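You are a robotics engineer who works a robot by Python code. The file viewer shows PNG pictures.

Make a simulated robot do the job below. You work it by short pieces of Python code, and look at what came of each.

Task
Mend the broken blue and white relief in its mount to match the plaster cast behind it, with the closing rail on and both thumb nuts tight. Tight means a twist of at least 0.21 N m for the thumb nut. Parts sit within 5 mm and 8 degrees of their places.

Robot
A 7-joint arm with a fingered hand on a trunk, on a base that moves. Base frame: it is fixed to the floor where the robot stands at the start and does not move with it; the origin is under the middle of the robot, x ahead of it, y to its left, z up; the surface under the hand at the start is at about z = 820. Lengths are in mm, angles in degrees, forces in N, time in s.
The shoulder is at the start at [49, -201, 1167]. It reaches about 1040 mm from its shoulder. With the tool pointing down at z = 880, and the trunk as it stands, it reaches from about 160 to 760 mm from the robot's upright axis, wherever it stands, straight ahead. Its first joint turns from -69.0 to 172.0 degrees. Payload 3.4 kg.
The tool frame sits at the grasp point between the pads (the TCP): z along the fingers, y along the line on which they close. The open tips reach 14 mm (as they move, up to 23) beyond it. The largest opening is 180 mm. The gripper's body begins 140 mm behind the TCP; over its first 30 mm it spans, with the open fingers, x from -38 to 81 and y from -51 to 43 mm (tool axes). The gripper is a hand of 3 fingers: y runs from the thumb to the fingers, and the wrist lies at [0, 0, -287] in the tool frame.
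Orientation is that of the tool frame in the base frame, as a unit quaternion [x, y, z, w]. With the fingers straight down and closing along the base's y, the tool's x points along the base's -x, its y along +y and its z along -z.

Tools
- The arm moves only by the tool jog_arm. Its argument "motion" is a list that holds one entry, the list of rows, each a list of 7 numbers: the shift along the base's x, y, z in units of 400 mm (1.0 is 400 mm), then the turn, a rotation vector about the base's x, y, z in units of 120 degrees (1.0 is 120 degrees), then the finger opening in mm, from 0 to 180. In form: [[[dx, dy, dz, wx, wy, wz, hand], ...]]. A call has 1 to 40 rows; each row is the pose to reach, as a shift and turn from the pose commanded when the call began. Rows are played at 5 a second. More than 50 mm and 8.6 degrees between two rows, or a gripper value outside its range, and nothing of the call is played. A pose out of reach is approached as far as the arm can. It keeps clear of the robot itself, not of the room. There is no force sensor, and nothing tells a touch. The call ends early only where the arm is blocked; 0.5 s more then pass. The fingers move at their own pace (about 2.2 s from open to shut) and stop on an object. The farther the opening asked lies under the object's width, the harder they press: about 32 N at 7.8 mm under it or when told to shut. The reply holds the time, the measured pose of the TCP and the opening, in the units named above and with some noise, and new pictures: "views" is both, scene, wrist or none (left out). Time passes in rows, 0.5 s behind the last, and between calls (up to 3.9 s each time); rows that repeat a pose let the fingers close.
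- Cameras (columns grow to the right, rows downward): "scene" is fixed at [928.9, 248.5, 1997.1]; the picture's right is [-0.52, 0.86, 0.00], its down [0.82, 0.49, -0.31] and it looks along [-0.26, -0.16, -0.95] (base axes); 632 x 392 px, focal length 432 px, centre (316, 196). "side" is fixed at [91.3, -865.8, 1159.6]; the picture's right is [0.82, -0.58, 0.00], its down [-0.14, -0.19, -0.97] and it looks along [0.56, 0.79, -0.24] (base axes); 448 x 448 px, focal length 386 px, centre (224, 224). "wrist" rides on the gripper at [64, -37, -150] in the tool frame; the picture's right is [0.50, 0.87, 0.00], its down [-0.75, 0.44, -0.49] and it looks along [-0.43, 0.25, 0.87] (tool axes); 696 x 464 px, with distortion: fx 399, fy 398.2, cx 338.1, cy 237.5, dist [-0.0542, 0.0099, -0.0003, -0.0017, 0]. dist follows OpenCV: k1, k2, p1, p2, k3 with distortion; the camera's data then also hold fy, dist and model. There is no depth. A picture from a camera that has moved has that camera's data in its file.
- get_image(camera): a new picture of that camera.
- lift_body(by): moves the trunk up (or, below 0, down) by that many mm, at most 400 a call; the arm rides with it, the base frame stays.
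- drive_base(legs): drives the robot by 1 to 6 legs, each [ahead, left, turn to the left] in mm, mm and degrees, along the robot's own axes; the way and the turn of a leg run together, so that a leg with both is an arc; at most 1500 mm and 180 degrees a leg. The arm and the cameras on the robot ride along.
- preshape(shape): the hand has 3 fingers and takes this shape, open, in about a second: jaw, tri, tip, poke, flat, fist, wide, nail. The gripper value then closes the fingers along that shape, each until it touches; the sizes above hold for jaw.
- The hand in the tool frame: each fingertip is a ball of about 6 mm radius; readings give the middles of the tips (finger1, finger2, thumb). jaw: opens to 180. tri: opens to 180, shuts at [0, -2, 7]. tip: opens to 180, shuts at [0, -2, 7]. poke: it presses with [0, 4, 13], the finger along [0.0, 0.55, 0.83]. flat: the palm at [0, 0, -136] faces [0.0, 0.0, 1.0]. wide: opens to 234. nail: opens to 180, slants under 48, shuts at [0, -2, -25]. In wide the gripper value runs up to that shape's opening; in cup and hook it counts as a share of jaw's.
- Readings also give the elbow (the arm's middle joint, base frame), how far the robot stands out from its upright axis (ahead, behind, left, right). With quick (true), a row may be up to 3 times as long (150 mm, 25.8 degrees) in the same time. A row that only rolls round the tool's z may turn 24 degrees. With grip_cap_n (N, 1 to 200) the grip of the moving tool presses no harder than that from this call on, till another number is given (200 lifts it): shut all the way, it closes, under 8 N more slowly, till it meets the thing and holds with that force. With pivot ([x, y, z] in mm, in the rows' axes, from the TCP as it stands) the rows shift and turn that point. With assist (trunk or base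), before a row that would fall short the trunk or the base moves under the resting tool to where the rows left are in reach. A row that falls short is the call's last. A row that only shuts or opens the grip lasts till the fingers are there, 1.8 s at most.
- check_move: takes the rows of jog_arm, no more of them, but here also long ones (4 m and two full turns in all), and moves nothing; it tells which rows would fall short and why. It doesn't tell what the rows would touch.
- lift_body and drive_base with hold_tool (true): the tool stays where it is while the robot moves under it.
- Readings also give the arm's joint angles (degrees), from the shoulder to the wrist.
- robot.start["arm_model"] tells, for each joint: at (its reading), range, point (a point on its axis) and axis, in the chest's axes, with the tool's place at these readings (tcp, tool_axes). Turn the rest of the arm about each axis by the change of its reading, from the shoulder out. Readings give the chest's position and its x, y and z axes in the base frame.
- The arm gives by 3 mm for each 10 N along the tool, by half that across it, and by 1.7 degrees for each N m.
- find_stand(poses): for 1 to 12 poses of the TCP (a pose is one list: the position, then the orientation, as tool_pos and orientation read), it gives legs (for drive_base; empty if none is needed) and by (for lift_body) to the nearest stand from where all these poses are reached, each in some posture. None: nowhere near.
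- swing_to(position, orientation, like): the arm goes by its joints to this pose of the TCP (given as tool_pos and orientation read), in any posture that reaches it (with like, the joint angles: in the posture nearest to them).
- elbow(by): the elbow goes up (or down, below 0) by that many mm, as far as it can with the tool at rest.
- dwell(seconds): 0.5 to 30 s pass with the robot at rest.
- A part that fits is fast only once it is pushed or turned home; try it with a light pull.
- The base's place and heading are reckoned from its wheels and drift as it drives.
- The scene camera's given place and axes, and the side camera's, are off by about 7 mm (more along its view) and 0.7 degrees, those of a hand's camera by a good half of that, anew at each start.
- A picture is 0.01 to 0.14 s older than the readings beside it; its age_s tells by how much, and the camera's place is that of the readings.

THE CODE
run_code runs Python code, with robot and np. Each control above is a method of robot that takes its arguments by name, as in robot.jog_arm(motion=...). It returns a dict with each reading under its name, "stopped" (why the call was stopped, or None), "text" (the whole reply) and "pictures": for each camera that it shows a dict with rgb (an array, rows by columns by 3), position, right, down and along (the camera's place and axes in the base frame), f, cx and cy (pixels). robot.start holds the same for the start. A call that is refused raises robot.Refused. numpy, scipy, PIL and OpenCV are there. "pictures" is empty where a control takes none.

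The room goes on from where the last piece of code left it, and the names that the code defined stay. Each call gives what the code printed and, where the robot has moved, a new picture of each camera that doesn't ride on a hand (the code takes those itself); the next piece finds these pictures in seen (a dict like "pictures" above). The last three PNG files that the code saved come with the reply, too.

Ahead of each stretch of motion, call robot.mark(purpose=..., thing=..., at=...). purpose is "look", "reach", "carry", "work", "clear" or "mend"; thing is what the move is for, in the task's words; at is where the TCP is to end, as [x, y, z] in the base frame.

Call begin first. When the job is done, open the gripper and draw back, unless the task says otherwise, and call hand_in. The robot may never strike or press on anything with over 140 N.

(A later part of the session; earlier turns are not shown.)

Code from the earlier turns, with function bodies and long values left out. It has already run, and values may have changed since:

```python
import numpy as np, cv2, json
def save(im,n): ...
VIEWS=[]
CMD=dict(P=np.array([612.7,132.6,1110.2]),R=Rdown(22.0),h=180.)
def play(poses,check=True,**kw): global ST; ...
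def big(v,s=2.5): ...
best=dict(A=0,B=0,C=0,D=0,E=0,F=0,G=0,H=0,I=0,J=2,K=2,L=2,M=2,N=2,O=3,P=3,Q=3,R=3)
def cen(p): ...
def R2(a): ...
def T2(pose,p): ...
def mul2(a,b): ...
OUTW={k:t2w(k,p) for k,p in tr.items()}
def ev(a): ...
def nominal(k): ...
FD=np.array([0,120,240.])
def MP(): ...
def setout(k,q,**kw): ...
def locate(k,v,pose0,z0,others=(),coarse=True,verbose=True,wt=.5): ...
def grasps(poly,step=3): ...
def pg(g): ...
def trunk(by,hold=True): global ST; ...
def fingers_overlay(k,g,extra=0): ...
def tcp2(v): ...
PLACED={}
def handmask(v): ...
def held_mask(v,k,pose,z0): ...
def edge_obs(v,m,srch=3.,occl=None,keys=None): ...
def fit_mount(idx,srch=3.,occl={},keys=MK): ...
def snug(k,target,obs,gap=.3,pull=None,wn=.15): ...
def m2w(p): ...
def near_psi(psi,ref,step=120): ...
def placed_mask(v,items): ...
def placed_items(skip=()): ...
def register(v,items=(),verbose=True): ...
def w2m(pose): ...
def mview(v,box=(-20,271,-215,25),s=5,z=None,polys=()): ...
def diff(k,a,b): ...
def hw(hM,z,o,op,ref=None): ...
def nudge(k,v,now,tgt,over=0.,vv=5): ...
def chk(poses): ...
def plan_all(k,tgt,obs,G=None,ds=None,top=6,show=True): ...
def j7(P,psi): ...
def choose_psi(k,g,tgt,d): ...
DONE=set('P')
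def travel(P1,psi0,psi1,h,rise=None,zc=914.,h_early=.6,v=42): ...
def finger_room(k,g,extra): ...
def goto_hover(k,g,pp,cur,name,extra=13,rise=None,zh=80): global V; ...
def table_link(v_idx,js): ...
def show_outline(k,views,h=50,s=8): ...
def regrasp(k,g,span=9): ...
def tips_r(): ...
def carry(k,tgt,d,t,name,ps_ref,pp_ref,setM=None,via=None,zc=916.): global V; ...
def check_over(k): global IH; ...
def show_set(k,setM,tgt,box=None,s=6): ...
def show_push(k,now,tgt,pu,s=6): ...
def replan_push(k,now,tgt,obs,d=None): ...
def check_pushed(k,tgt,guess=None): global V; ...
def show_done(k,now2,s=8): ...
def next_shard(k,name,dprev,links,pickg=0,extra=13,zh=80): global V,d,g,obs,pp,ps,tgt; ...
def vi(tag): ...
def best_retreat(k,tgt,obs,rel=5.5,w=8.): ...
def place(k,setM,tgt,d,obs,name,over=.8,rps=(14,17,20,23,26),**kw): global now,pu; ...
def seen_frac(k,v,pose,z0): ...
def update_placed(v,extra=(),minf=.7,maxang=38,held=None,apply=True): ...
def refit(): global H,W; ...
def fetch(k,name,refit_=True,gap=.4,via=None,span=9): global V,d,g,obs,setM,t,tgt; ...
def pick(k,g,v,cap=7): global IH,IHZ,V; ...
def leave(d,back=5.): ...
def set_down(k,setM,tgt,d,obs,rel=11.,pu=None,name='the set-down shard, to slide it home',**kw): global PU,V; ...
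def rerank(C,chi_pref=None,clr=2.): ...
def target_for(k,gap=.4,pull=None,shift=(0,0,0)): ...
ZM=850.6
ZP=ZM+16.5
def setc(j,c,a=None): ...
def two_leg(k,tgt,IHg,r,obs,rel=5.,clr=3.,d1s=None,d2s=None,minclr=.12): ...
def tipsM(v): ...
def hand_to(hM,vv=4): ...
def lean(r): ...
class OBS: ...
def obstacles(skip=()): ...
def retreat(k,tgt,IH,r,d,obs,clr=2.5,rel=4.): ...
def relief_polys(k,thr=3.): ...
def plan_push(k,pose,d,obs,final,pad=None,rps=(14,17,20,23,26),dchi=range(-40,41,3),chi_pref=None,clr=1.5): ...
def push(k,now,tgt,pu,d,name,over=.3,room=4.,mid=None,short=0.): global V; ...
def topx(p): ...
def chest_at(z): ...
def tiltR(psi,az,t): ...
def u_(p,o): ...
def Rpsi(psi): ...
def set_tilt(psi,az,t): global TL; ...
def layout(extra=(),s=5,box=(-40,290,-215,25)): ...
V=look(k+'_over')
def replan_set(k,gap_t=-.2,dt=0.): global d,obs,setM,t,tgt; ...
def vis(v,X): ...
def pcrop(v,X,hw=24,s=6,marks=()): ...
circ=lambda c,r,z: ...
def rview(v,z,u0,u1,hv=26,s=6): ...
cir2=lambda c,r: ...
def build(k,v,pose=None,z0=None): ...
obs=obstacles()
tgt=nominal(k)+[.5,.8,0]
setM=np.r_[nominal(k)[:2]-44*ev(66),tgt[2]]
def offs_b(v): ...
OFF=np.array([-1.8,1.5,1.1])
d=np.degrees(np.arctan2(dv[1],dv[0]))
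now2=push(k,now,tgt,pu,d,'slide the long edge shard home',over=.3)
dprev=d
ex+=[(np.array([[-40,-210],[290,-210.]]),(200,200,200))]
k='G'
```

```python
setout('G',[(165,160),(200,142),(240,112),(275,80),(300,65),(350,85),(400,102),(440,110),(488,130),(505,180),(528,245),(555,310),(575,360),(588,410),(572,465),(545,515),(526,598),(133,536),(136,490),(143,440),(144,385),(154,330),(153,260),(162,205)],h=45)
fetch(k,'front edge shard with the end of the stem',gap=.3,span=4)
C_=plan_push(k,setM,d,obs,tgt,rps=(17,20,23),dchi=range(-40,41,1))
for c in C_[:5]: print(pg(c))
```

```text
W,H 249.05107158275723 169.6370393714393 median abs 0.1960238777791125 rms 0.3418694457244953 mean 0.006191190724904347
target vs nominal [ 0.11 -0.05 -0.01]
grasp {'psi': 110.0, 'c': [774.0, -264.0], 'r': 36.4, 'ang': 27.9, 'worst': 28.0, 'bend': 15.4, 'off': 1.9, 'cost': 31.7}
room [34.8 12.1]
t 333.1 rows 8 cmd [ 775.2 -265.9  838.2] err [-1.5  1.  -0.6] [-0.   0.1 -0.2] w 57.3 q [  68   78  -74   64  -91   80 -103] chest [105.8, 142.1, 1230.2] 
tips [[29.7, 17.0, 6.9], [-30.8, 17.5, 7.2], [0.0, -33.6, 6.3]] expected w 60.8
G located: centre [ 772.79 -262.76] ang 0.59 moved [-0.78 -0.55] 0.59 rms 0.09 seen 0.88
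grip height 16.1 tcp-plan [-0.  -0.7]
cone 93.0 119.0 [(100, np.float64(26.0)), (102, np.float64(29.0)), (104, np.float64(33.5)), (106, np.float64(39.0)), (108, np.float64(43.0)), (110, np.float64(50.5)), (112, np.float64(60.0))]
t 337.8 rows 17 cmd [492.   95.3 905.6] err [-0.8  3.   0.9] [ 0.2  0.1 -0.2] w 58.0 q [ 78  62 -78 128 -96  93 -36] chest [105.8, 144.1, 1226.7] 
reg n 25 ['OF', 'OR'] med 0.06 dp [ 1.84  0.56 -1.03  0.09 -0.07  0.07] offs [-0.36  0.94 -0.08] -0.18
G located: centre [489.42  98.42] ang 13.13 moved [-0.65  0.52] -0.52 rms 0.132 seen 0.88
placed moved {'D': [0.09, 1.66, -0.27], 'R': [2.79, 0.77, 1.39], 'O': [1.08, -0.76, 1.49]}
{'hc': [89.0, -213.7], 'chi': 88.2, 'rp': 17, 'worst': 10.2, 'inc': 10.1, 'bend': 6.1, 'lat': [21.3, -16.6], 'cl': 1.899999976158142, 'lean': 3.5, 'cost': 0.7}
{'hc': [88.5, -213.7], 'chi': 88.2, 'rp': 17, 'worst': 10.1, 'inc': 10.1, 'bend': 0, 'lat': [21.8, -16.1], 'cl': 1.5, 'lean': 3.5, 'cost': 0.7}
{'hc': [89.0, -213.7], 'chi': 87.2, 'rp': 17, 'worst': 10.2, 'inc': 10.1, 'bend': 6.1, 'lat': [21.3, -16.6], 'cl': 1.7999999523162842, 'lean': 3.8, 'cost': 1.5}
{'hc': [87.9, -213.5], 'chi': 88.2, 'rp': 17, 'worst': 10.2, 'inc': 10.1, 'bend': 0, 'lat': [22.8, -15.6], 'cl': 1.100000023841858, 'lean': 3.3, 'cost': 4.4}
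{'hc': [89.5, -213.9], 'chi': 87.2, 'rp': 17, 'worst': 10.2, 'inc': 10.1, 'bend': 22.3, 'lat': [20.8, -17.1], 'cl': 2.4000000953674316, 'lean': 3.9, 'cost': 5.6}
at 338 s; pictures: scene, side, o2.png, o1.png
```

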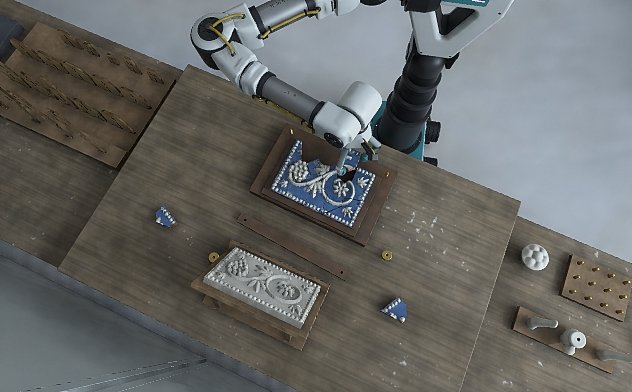

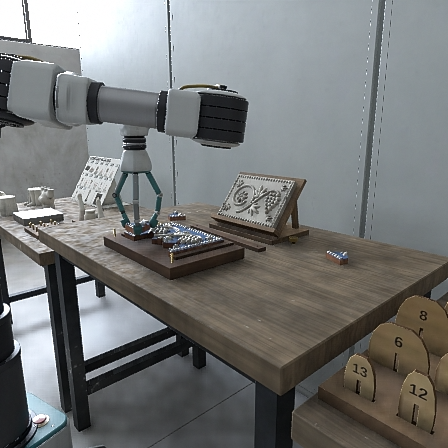

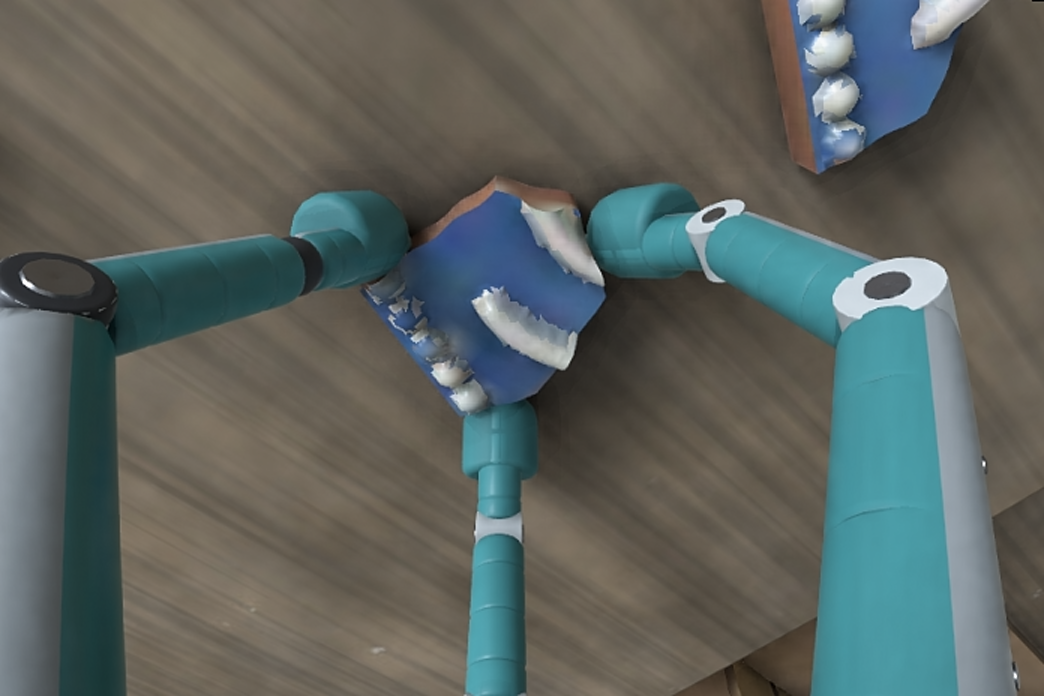

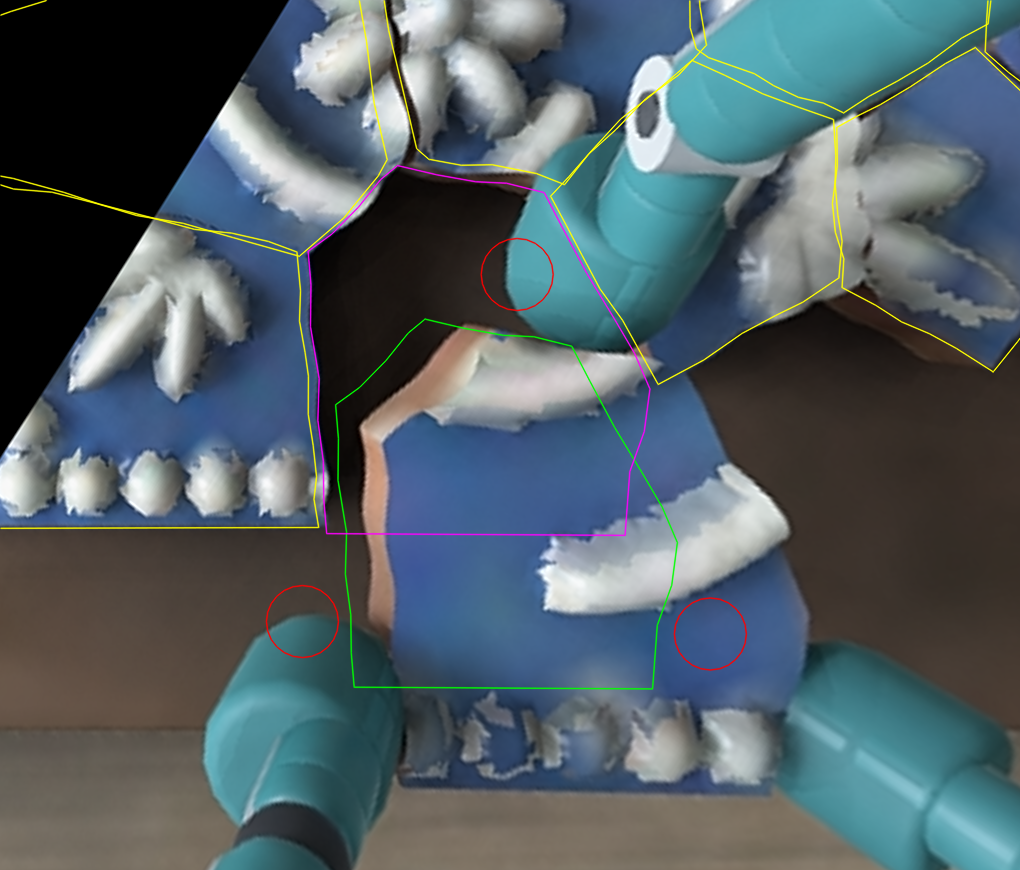

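```python
PLACED['R']=PLACED['R']+[-1.3,0,0]; PLACED['O']=PLACED['O']+[-.8,0,0]
obs=obstacles(); tgt=nominal(k)+[-.2,.8,0]; setM=np.r_[nominal(k)[:2]-29*ev(100),tgt[2]]; dv=diff(k,tgt,setM); d=np.degrees(np.arctan2(dv[1],dv[0]))
C_=plan_push(k,setM,d,obs,tgt,rps=(17,),dchi=range(-20,1,1)); pu=C_[0]
now=set_down(k,setM,tgt,d,obs,rel=9.5,pu=pu,name='the set-down front edge shard, to slide it home')
dv=diff(k,tgt,now); d=np.degrees(np.arctan2(dv[1],dv[0]))
C2_=plan_push(k,now,d,obs,tgt,rps=(17,),dchi=PU['chi']-d+np.arange(-4,4.1,1))
for c in C2_[:6]: print(pg(c))
pu=C2_[0]; save(show_push(k,now,tgt,pu),'o2.png')
```

```text
push {'hc': [89.3, -216.6], 'chi': 88.1, 'rp': 17, 'worst': 10.1, 'inc': 10.1, 'bend': 6.1, 'lat': [21.3, -16.6], 'cl': 1.100000023841858, 'lean': 3.5, 'cost': 7.2}
t 339.9 rows 7 cmd [489.2  94.5 866. ] err [-2.3  0.6  1.2] [ 0.2  0.2 -0.3] w 66.8 q [  74   62  -80  128 -101   90  -36] chest [105.7, 144.1, 1226.7] 
t 343.1 rows 13 cmd [436.6  89.  904.2] err [-3.1  1.2 -0. ] [ 0.   0.  -0.2] w 23.3 q [ 75  61 -76 137 -97  95  33] chest [105.5, 144.1, 1226.4] 
tips r [17.6 17.7 17.8]
reg n 39 ['Lout', 'OF', 'OL'] med 0.2 dp [ 2.04 -0.38 -0.98 -0.06 -0.03 -0.01] offs [-1.6   1.64  1.24] -0.2
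G located: centre [486.56  97.76] ang 13.88 moved [ 0.8  -0.08] 0.04 rms 0.104 seen 0.86
vs plan [0.15 0.79 0.04] seen 0.89
to go [-5.39 28.57 -0.04]
{'hc': [89.4, -215.9], 'chi': 88.1, 'rp': 17, 'worst': 10.7, 'inc': 10.7, 'bend': 6.1, 'lat': [22.0, -16.3], 'cl': 1.100000023841858, 'lean': 3.6, 'cost': 8.1}
{'hc': [89.4, -215.9], 'chi': 87.1, 'rp': 17, 'worst': 10.7, 'inc': 10.7, 'bend': 6.1, 'lat': [21.5, -16.3], 'cl': 1.0, 'lean': 3.9, 'cost': 8.7}
{'hc': [88.9, -215.8], 'chi': 88.1, 'rp': 17, 'worst': 10.7, 'inc': 10.7, 'bend': 0, 'lat': [22.5, -15.3], 'cl': 0.6000000238418579, 'lean': 3.4, 'cost': 8.9}
{'hc': [96.4, -215.0], 'chi': 90.1, 'rp': 17, 'worst': 3.7, 'inc': 11.1, 'bend': 74.1, 'lat': [15.6, -20.3], 'cl': 6.599999904632568, 'lean': 2.5, 'cost': 11.9}
{'hc': [88.4, -215.7], 'chi': 88.1, 'rp': 17, 'worst': 10.7, 'inc': 10.7, 'bend': 0, 'lat': [23.0, -14.8], 'cl': 0.20000000298023224, 'lean': 3.4, 'cost': 12.0}
{'hc': [95.9, -215.1], 'chi': 90.1, 'rp': 17, 'worst': 5.0, 'inc': 10.7, 'bend': 74.1, 'lat': [16.1, -20.3], 'cl': 6.199999809265137, 'lean': 2.6, 'cost': 13.2}
at 343 s; pictures: scene, side, o2.png
```

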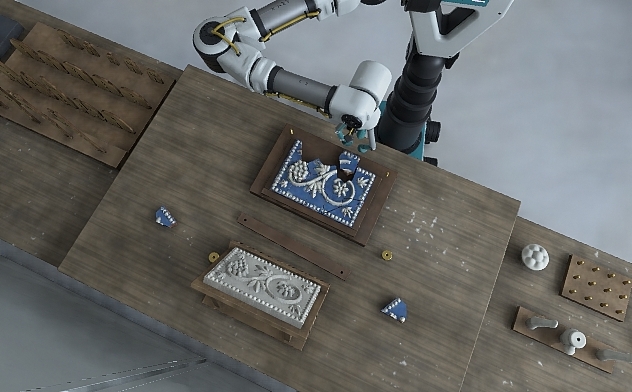

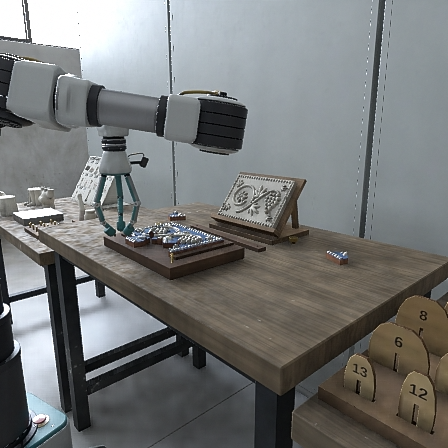

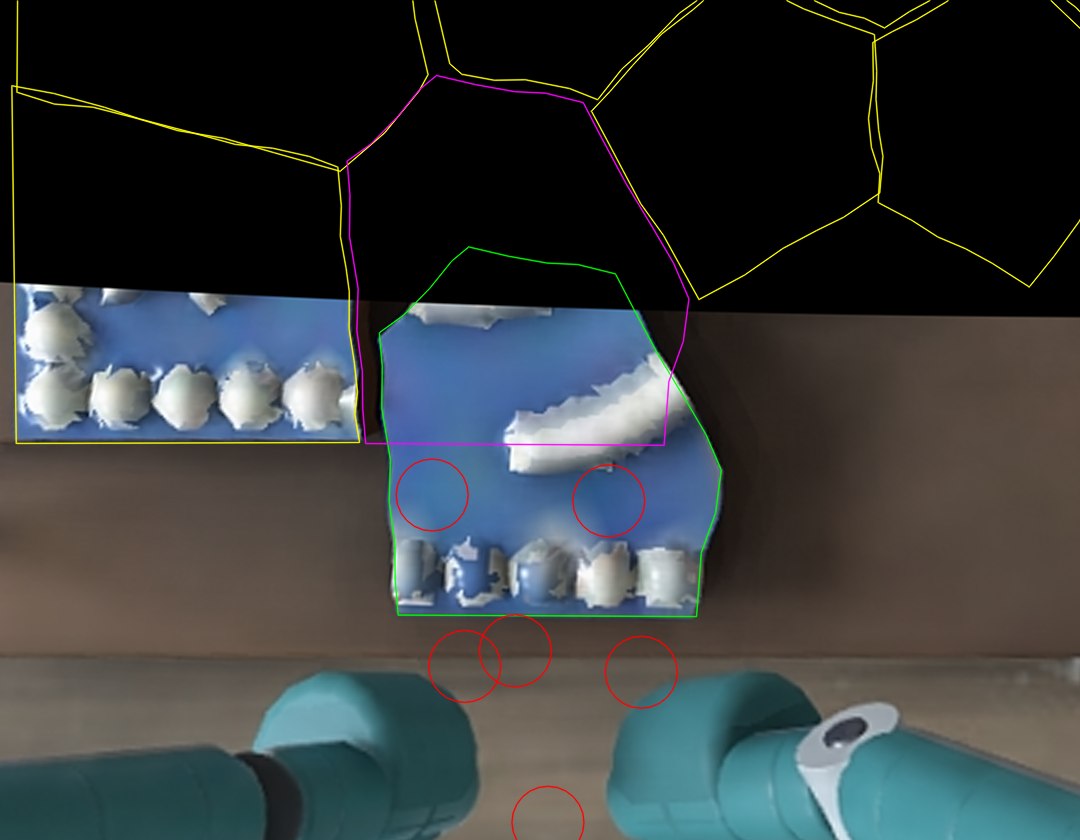

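```python
def front_push(k,now,rp,lat=0.,stand=8.6):
    p=T2(now,OUTW[k]); pn=T2(nominal(k),OUTW[k]); i2=np.argsort(pn[:,1])[:2]; e2=p[i2][np.argsort(p[i2][:,0])]; u=(e2[1]-e2[0])/np.linalg.norm(e2[1]-e2[0]); n=np.array([-u[1],u[0]])
    print('front edge',e2.round(1)); return dict(hc=e2.mean(0)+lat*u-(stand+rp/2)*n,chi=np.degrees(np.arctan2(n[1],n[0])),rp=rp)
def front_of(k,pose):
    p=T2(pose,OUTW[k]); pn=T2(nominal(k),OUTW[k]); i2=np.argsort(pn[:,1])[:2]; return p[i2][np.argsort(p[i2][:,0])].round(1)
pu=front_push(k,now,17,lat=1.5); print(pu)
now2=push(k,now,tgt,pu,d,'slide the front edge shard with the end of the stem home',over=.3); save(show_done(k,now2),'o1.png')
update_placed(V,extra=[(k,mul2(MP(),now2),ZM)]); print(front_of(k,now2),front_of('M',PLACED['M']))
```

```text
front edge [[  63.9 -198.4]
 [ 113.6 -198.6]]
{'hc': array([  90.16297556, -215.60725204]), 'chi': np.float64(89.7061969246065), 'rp': 17}
start back 101 5.0 room 4.2
t 345.6 rows 9 cmd [472.2  97.6 865.9] err [-2.3  0.2  0.6] [ 0.   0.1 -0.1] w 23.5 q [  71   61  -79  130 -103   91   25] chest [104.8, 145.4, 1227.8] 
reg n 19 ['Lout', 'OF'] med 0.07 dp [ 1.81  0.01 -0.9  -0.03 -0.02 -0.04] offs [-1.8   0.53  0.85] -0.12
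G located: centre [514.79 105.23] ang 16.76 moved [ 0.27 -0.49] 2.92 rms 0.093 seen 0.85
to go [-0.52 -0.23 -2.92] gap -0.81 tips r [17.6 17.7 17.1]
placed moved {'M': [0.16, 0.26, -0.11]}
[[  60.4 -170.7]
 [ 110.1 -168.5]] [[   0.3 -169.5]
 [  57.6 -169.4]]
at 346 s; pictures: scene, side, o1.png
```

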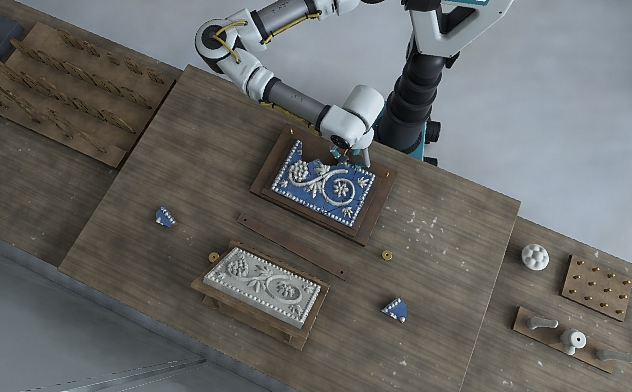

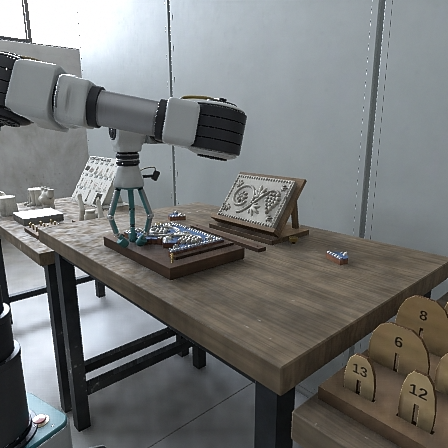

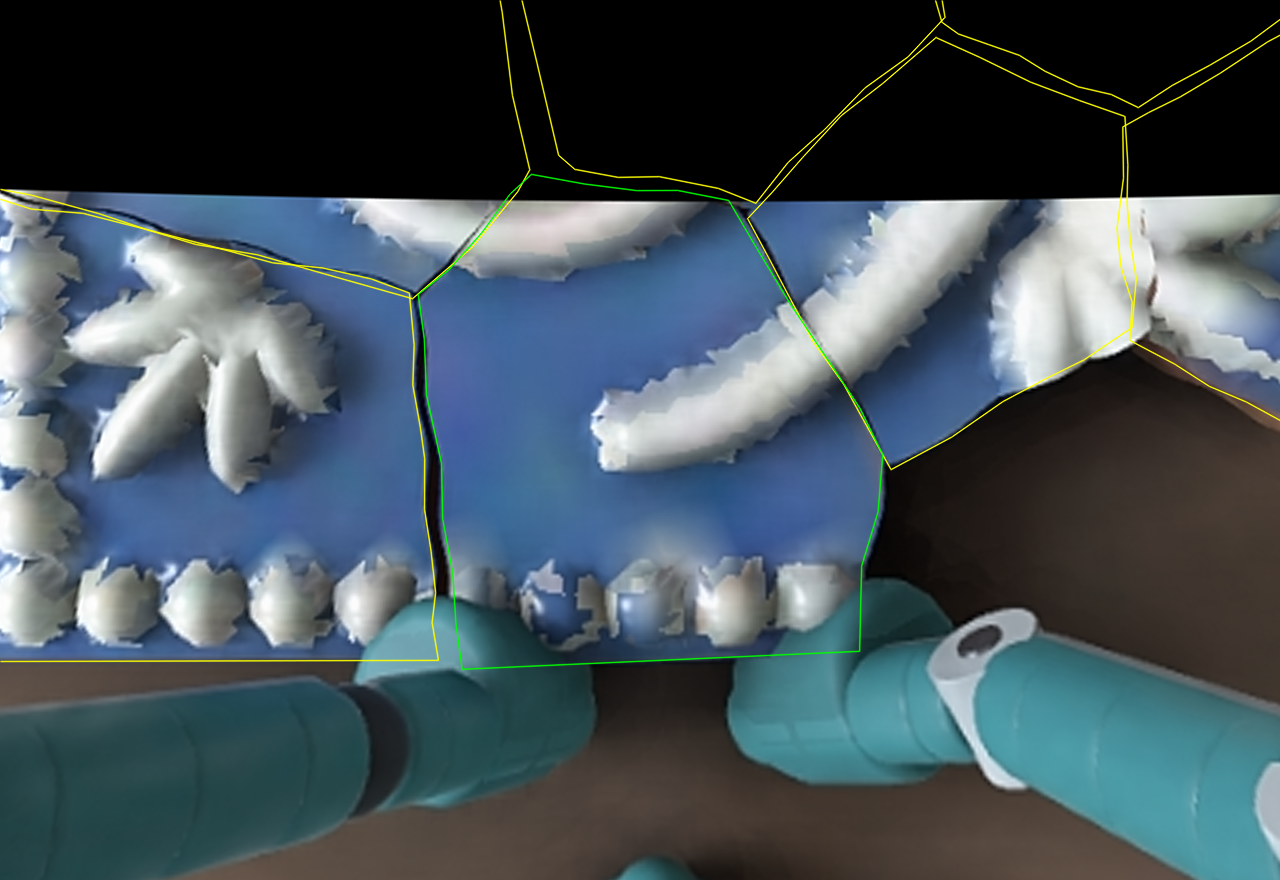

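```python
c0=cen(OUTW[k]); a_=now2[2]-2.9; tg2=np.r_[T2(now2,c0)+[-1.2,.7]-R2(a_)@c0,a_]
robot.mark(purpose='work',thing='slide the front edge shard with the end of the stem home',at=[CMD['P'][0]+1,CMD['P'][1]+4,ZP])
play(nudge(k,V,now2,tg2,over=0.,vv=4))
now2=check_pushed(k,tg2); save(show_done(k,now2),'o1.png'); print(diff(k,now2,nominal(k)),front_of(k,now2))
```

```text
t 347.0 rows 5 cmd [472.5 101.1 865.9] err [-3.2  1.2  1.4] [0.2 0.3 0.3] w 23.1 q [  71   60  -78  130 -102   91   28] chest [104.8, 145.4, 1227.8] 
reg n 17 ['Lout', 'OF'] med 0.07 dp [ 0.19  0.27  0.04 -0.02 -0.01 -0.04] offs [-2.36  1.39  0.86] 0.15
G located: centre [515.52 106.22] ang 15.22 moved [ 0.14 -0.27] 1.36 rms 0.091 seen 0.85
to go [-0.29 -0.12 -1.36] gap -1.68 tips r [17.2 17.7 17.1]
[-0.6   1.84  1.38] [[  58.7 -169.3]
 [ 108.5 -168.4]]
at 347 s; pictures: scene, side, o1.png
```

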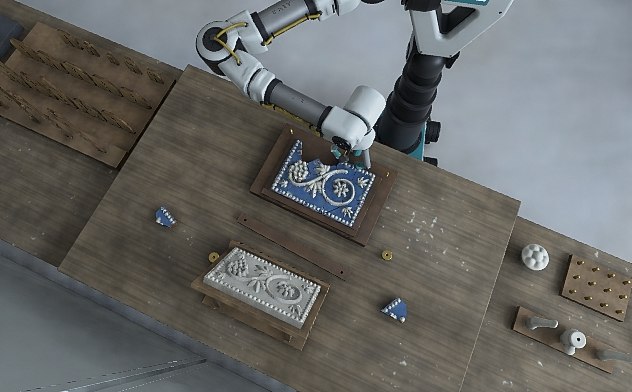

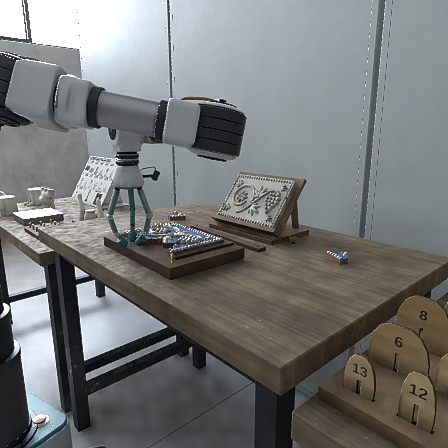

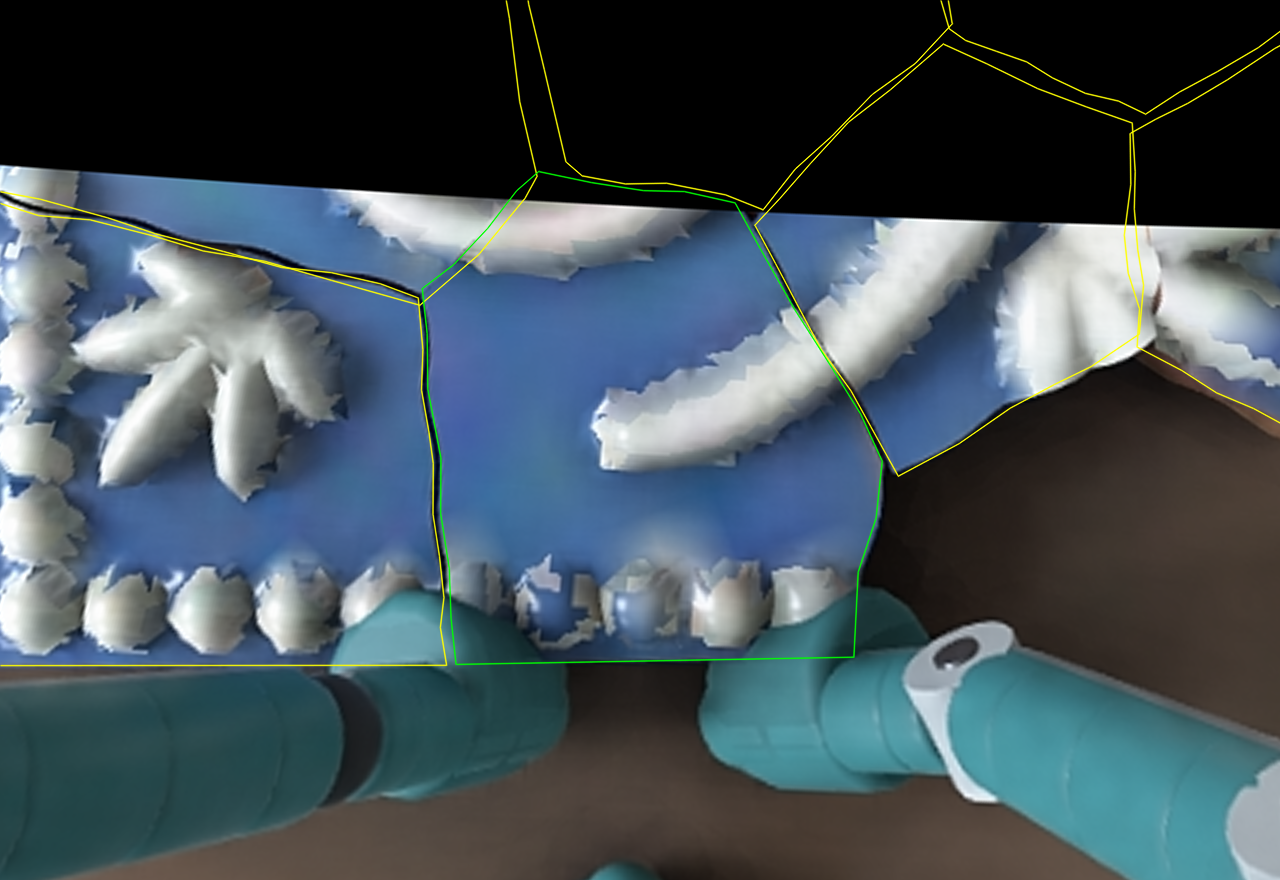

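```python
PLACED[k]=now2; DONE.add(k); dprev=92.
for nm,a,b in(('Q',190,-225),('Q',190,-232),('Q',190,-240),('H',142,-228),('H',142,-236),('H',142,-244),('rail',125,-190),('nutR',277,-187),('nutL',-27,-187)):
    for z in(904,866):
        P=np.r_[m2w(np.array([a,b],float)),z]-OFF
        print(nm,a,b,z,P.round(),chk([(CMD['P']+[-5,0,45],CMD['R'],30),(P,Rpsi(185),30)])[:140])
```

```text
Q 190 -225 904 [444. -11. 903.] ok
Q 190 -225 866 [444. -11. 865.] ok
Q 190 -232 904 [437. -11. 903.] ok
Q 190 -232 866 [437. -11. 865.] ok
Q 190 -240 904 [429. -12. 903.] ok
Q 190 -240 866 [429. -12. 865.] ok
H 142 -228 904 [436.  37. 903.] ok
H 142 -228 866 [436.  37. 865.] ok
H 142 -236 904 [428.  36. 903.] ok
H 142 -236 866 [428.  36. 865.] ok
H 142 -244 904 [420.  35. 903.] ok
H 142 -244 866 [420.  35. 865.] ok
rail 125 -190 904 [473.  57. 903.] ok
rail 125 -190 866 [473.  57. 865.] ok
nutR 277 -187 904 [490. -94. 903.] ok
nutR 277 -187 866 [490. -94. 865.] ok
nutL -27 -187 904 [462. 209. 903.] ok
nutL -27 -187 866 [462. 209. 865.] ok
at 347 s; pictures: scene, side
```

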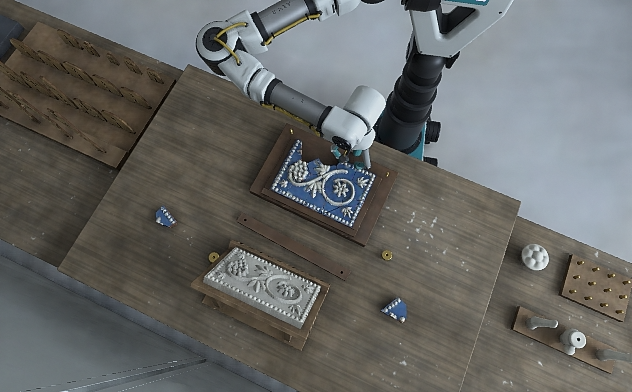

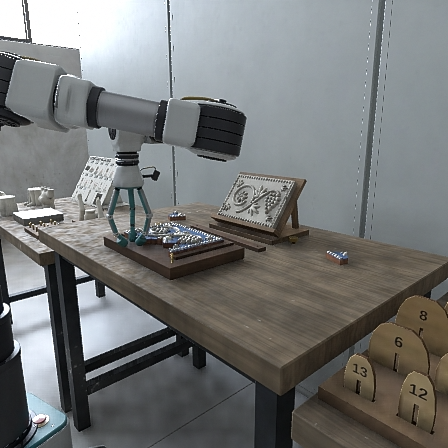

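```python
k='Q'; next_shard(k,'front edge shard with the tip of the grapes',dprev,(2,3,vi('N_hover'),vi('R_hover'),vi('O_hover')))
save(show_outline(k,[V,VIEWS[best[k]]],h=48),'o1.png'); save(big(V,2),'o2.png')
```

```text
Q cone 51.0 116.0 centre 83.0
   25.8 t 34.0 d 70 {'psi': 2.0, 'c': [770.5, 410.2], 'r': 29.8, 'ang': 6.2, 'worst': 6.2, 'bend': 9.0, 'off': 1.8, 'cost': 9.0}
   26.0 t 34.0 d 70 {'psi': 4.0, 'c': [770.4, 410.2], 'r': 29.8, 'ang': 6.3, 'worst': 6.3, 'bend': 9.0, 'off': 1.9, 'cost': 9.2}
   27.8 t 34.0 d 70 {'psi': 0.0, 'c': [770.4, 410.0], 'r': 29.8, 'ang': 8.2, 'worst': 8.2, 'bend': 9.0, 'off': 1.8, 'cost': 11.0}
   27.9 t 34.0 d 70 {'psi': 6.0, 'c': [770.4, 410.3], 'r': 29.8, 'ang': 8.3, 'worst': 8.3, 'bend': 7.8, 'off': 2.0, 'cost': 11.1}
yaw options [(np.float64(141.0), np.float64(242.0), np.float64(179.0), np.float64(182.0))] j7=0 at 163 187
room [137.8  12.9]
t 351.4 rows 16 cmd [772.3 408.7 900.4] err [-3.   0.1 -0. ] [ 0.2  0.2 -0.1] w 72.3 q [  87    2  -79   27 -102   90  -76] chest [107.1, 148.1, 1230.6] 
tips r [43.  42.1 43.1]
table matches 109 dp [ 2.48 -0.14 -0.82 -0.05 -0.07  0.13] offs [-1.54  1.5   0.36]
Q located: centre [771.93 409.22] ang -0.07 moved [-0.11  0.05] -0.07 rms 0.131 seen 1.0
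at 351 s; pictures: scene, side, o1.png, o2.png
```

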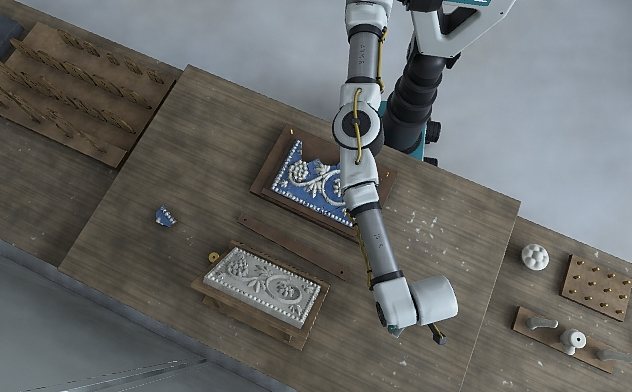

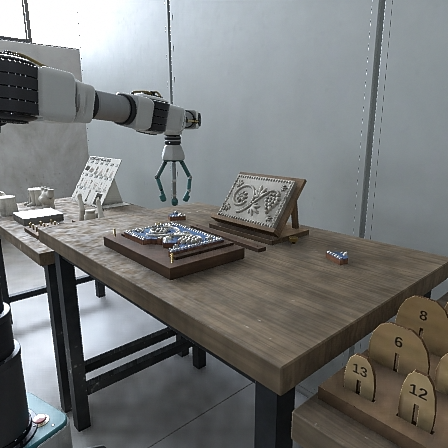

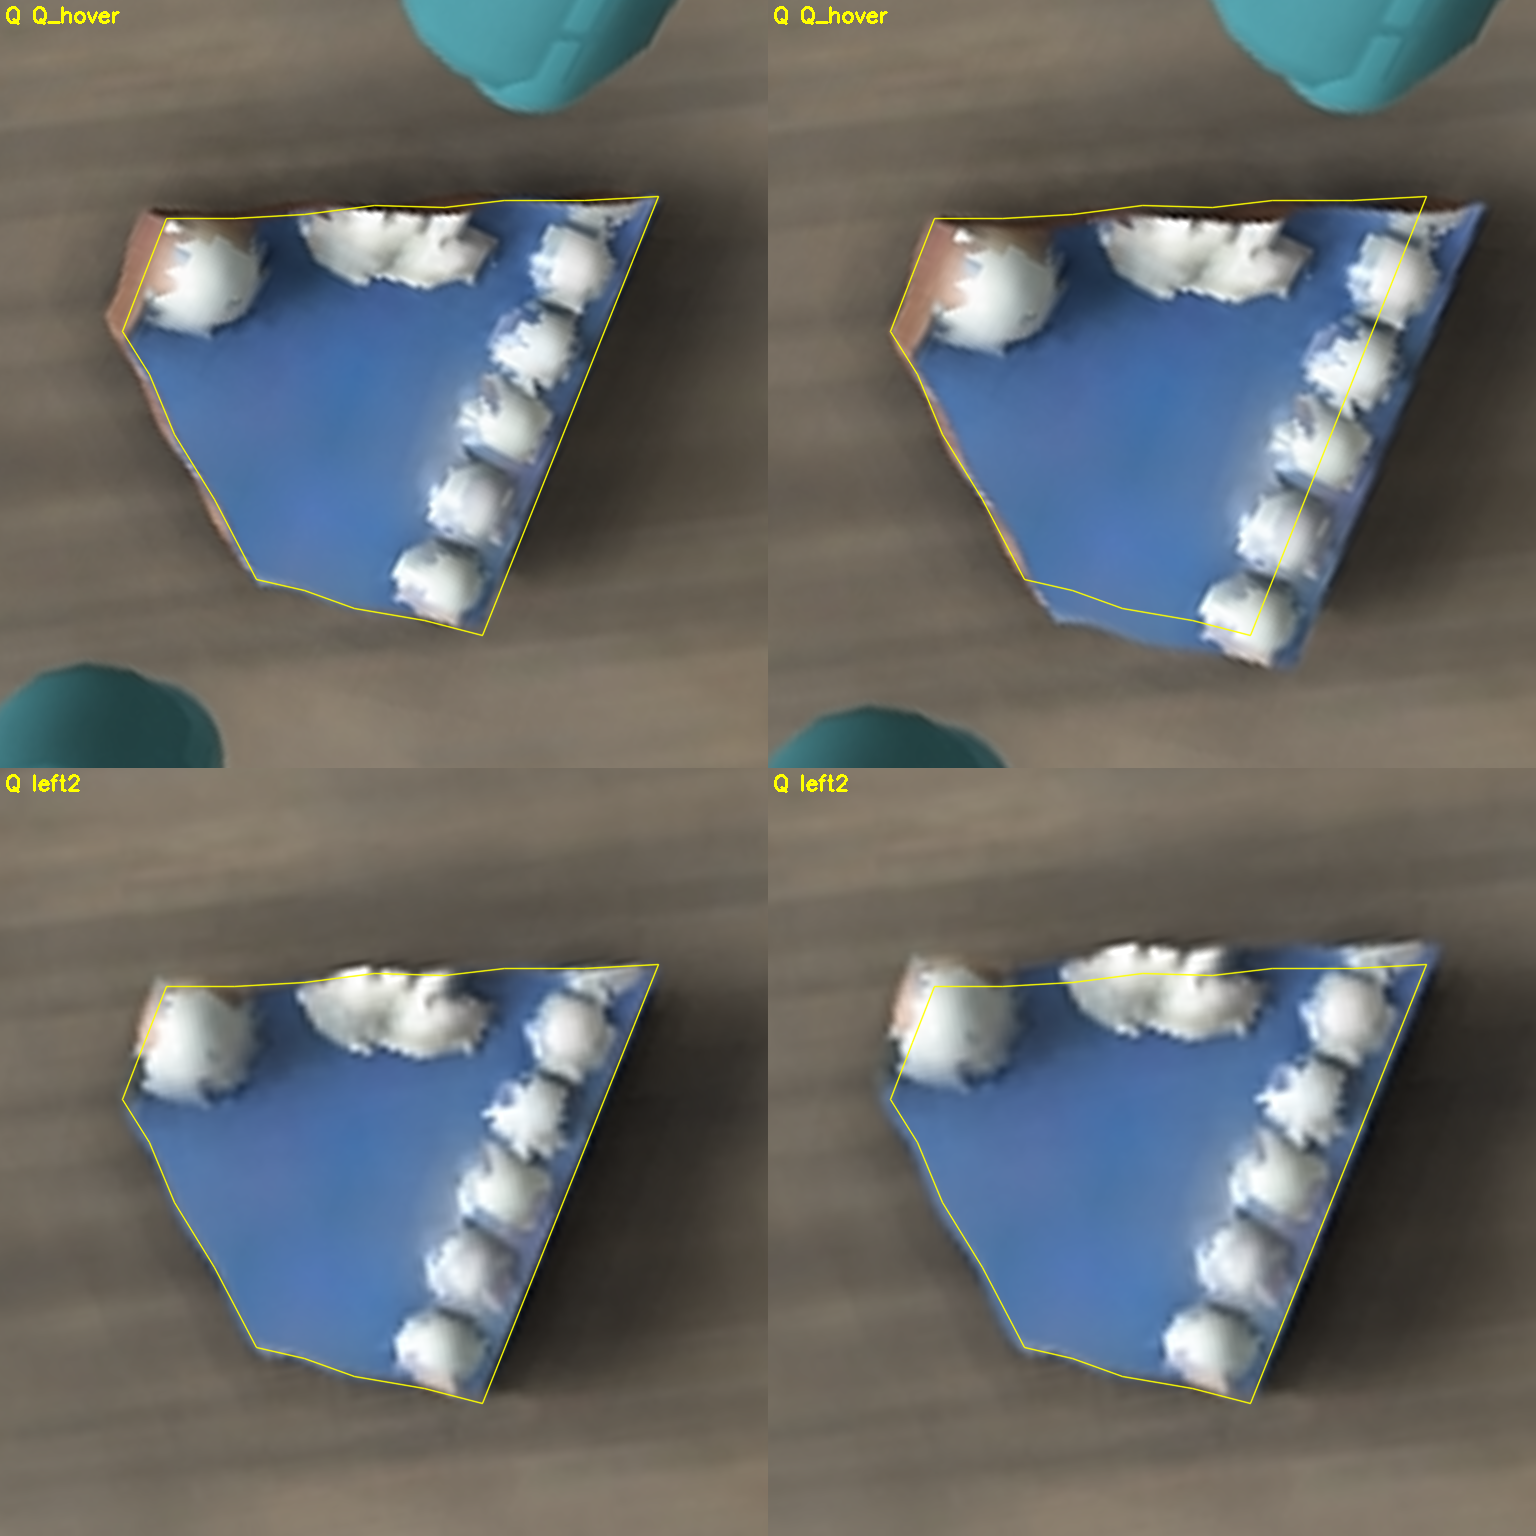

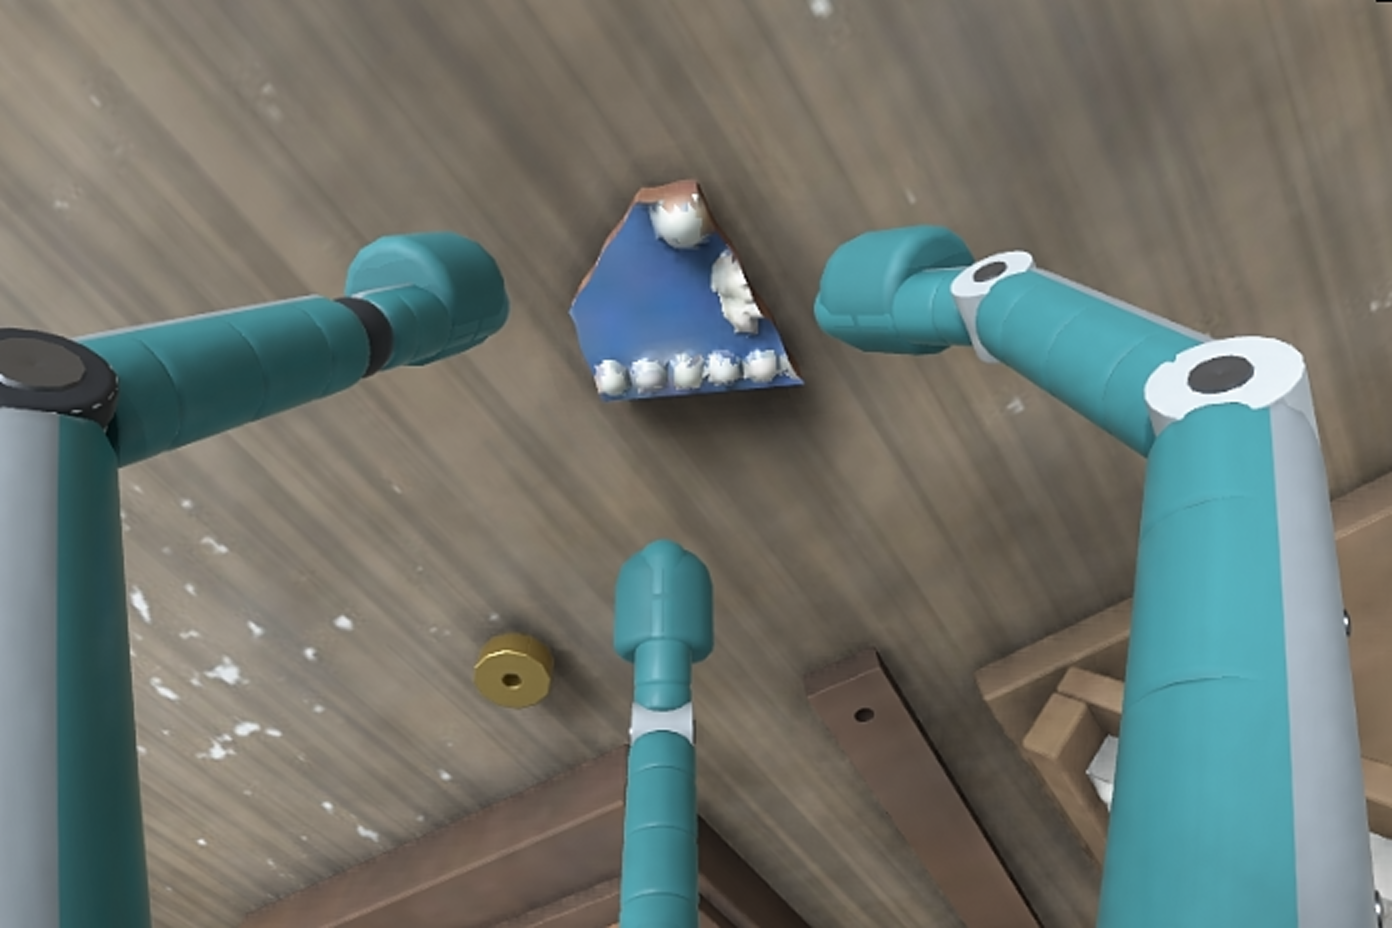

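```python
fetch(k,'front edge shard with the tip of the grapes',gap=.3,span=4)
```

```text
W,H 249.05106920185221 169.63704572064663 median abs 0.19602390642097378 rms 0.34186943088793775 mean 0.0061863223143037846
target vs nominal [ 0.13  0.   -0.01]
grasp {'psi': 3.0, 'c': [770.5, 410.1], 'r': 29.7, 'ang': 5.2, 'worst': 5.3, 'bend': 9.0, 'off': 1.8, 'cost': 8.0}
room [137.9  12.8]
t 354.0 rows 8 cmd [772.2 408.6 837.7] err [-2.2 -0.   0.9] [-0.   0.1 -0.2] w 44.1 q [  83    0  -80   23 -103   85  -79] chest [107.1, 148.2, 1230.6] 
tips [[23.8, 14.9, 6.4], [-24.2, 13.2, 7.1], [0.1, -28.3, 7.2]] expected w 47.3
Q located: centre [772.04 409.04] ang -0.39 moved [ 0.01 -0.13] -0.39 rms 0.12 seen 0.89
grip height 17.3 tcp-plan [ 0.4 -0.1]
cone 51.0 116.0 [(69, np.float64(33.0)), (73, np.float64(35.5)), (78, np.float64(39.5)), (83, np.float64(45.0)), (88, np.float64(47.5)), (93, np.float64(48.0)), (97, np.float64(48.5))]
t 358.1 rows 18 cmd [487.4  -4.5 906.8] err [-5.3  0.5  1.7] [-0.2  0.2 -0.2] w 43.6 q [ 72  82 -74 134 -95  89  13] chest [105.1, 143.3, 1229.9] 
reg n 16 ['OF', 'OR', 'Rout'] med 0.19 dp [ 0.69 -0.12  0.46 -0.07 -0.02 -0.  ] offs [-3.34  0.89  1.28] -0.26
Q located: centre [483.92  -5.37] ang -62.52 moved [ 0.28 -0.25] 0.58 rms 0.122 seen 0.89
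placed moved {'O': [-0.32, 0.49, -1.23], 'B': [-0.3, 0.89, -0.06], 'G': [-0.4, 0.5, -0.71]}
at 358 s; pictures: scene, side, o2.png, o1.png
```

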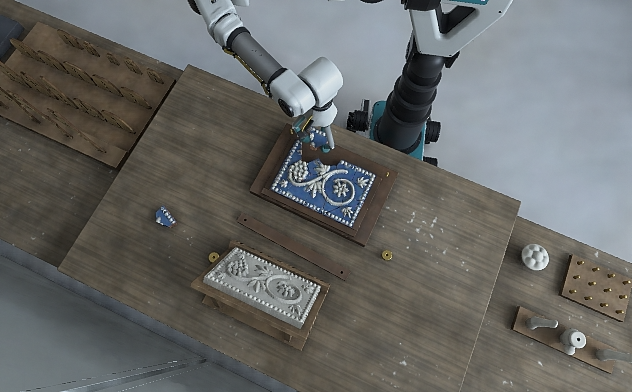

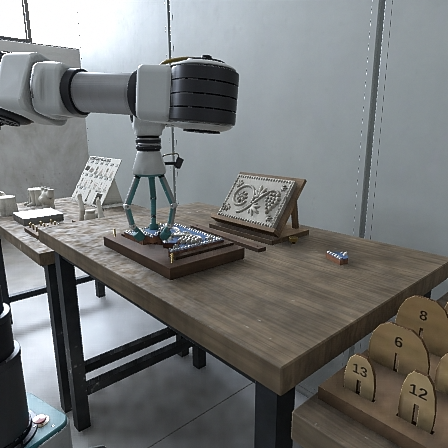

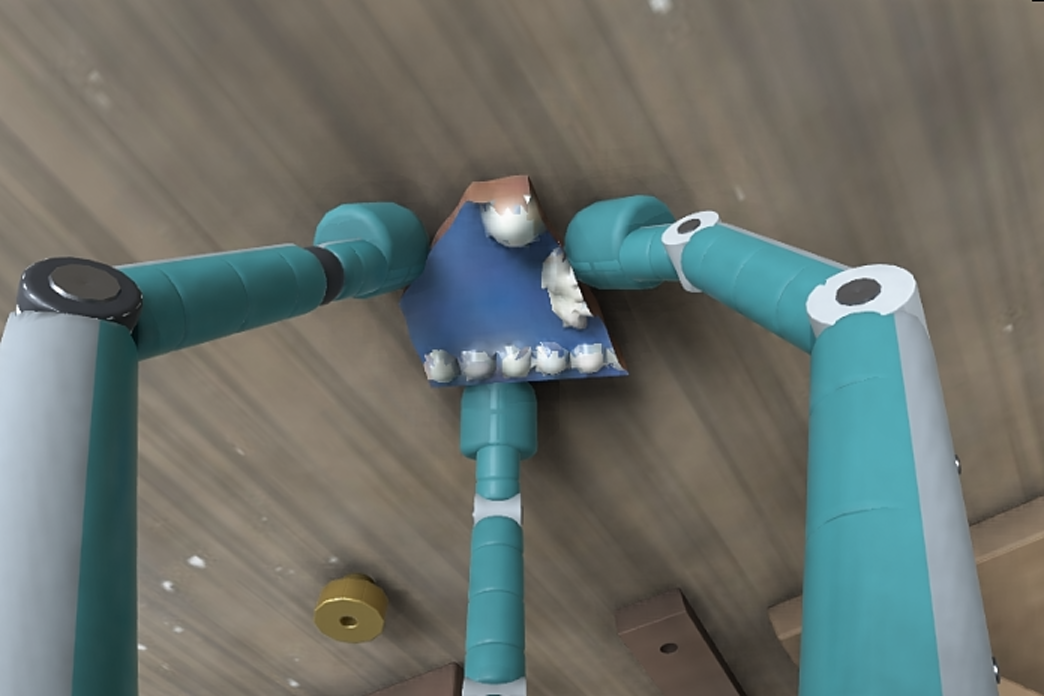

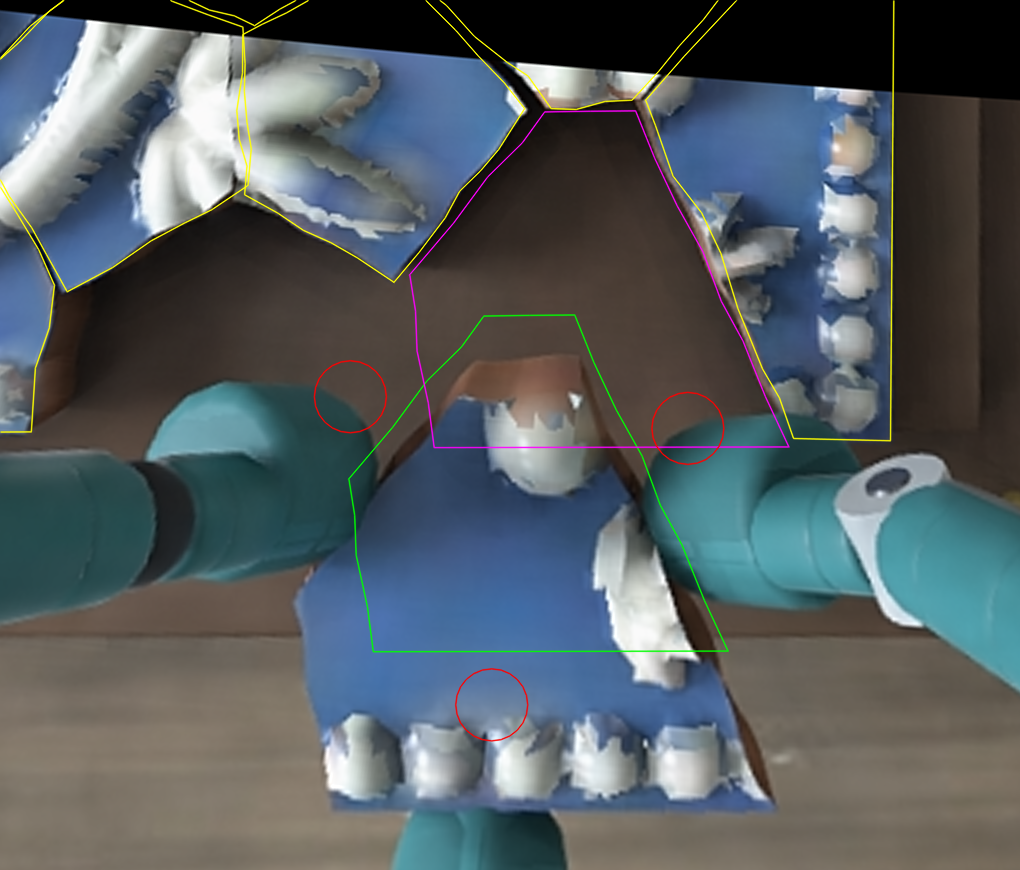

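```python
obs=obstacles(); tgt=nominal(k)+[.7,1.4,0]; print(front_of(k,tgt)); setM=np.r_[nominal(k)[:2]-37.5*ev(75),tgt[2]]; dv=diff(k,tgt,setM); d=np.degrees(np.arctan2(dv[1],dv[0]))
pu=front_push(k,setM,20,lat=-5,stand=8.4)
now=set_down(k,setM,tgt,d,obs,rel=9.5,pu=pu,name='the set-down front edge shard, to slide it home')
dv=diff(k,now,setM); assert np.abs(dv[:2]).max()<2.5 and abs(dv[2])<3
dv=diff(k,tgt,now); d=np.degrees(np.arctan2(dv[1],dv[0])); pu=front_push(k,now,20,lat=-5,stand=8.4); save(show_push(k,now,tgt,pu),'o2.png')
now2=push(k,now,tgt,pu,d,'slide the front edge shard with the tip of the grapes home',over=.3); save(show_done(k,now2),'o1.png')
update_placed(V,extra=[(k,mul2(MP(),now2),ZM)]); print(diff(k,now2,nominal(k)),front_of(k,now2),front_of('A',PLACED['A']))
```

```text
[[ 175.4 -169.5]
 [ 234.6 -169.3]]
front edge [[ 165.  -207.1]
 [ 224.2 -207. ]]
push {'hc': [189.6, -225.4], 'chi': 90.1, 'rp': 20}
t 361.3 rows 7 cmd [485.6  -4.5 866.4] err [-3.4  0.7 -0.6] [-0.2  0.2  0.1] w 53.7 q [  67   81  -76  133 -100   85   13] chest [105.1, 143.4, 1229.9] 
t 363.0 rows 6 cmd [438.   -9.1 903.4] err [-1.7  0.8  0.1] [ 0.1  0.1 -0.3] w 27.7 q [ 69  84 -73 141 -97  88  13] chest [104.9, 143.4, 1229.9] 
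tips r [20.2 20.8 20.2]
reg n 25 ['OF', 'OR', 'Rout'] med 0.36 dp [ 1.05 -0.29  0.17  0.01 -0.02  0.18] offs [-0.41  1.78  0.64] -0.11
Q located: centre [481.6   -5.67] ang -62.26 moved [-1.42 -0.66] 0.56 rms 0.11 seen 0.95
vs plan [ 0.52 -1.47  0.56] seen 0.96
to go [ 9.88 39.09 -0.56]
front edge [[ 165.8 -208.8]
 [ 224.9 -208.1]]
start back 76 5.0 room 4.1
t 365.7 rows 11 cmd [481.5 -17.5 866.3] err [-3.   1.3  0.9] [ 0.1  0.4 -0.1] w 28.3 q [  65   84  -74  133 -100   83    6] chest [104.7, 143.3, 1229.9] 
reg n 21 ['OF', 'OR', 'Rout'] med 0.07 dp [ 0.62 -0.65  0.18 -0.04 -0.02 -0.06] offs [-1.46  2.97  2.23] -0.19
Q located: centre [521.17  -9.29] ang -60.56 moved [-0.26  2.67] 2.26 rms 0.111 seen 0.84
to go [ 2.68  0.02 -2.26] gap -1.37 tips r [20.2 19.8 20.2]
placed moved {}
[-1.98  1.38  2.26] [[ 173.7 -170.4]
 [ 232.8 -168. ]] [[ 234.8 -169.3]
 [ 250.9 -169.7]]
at 366 s; pictures: scene, side, o2.png, o1.png
```

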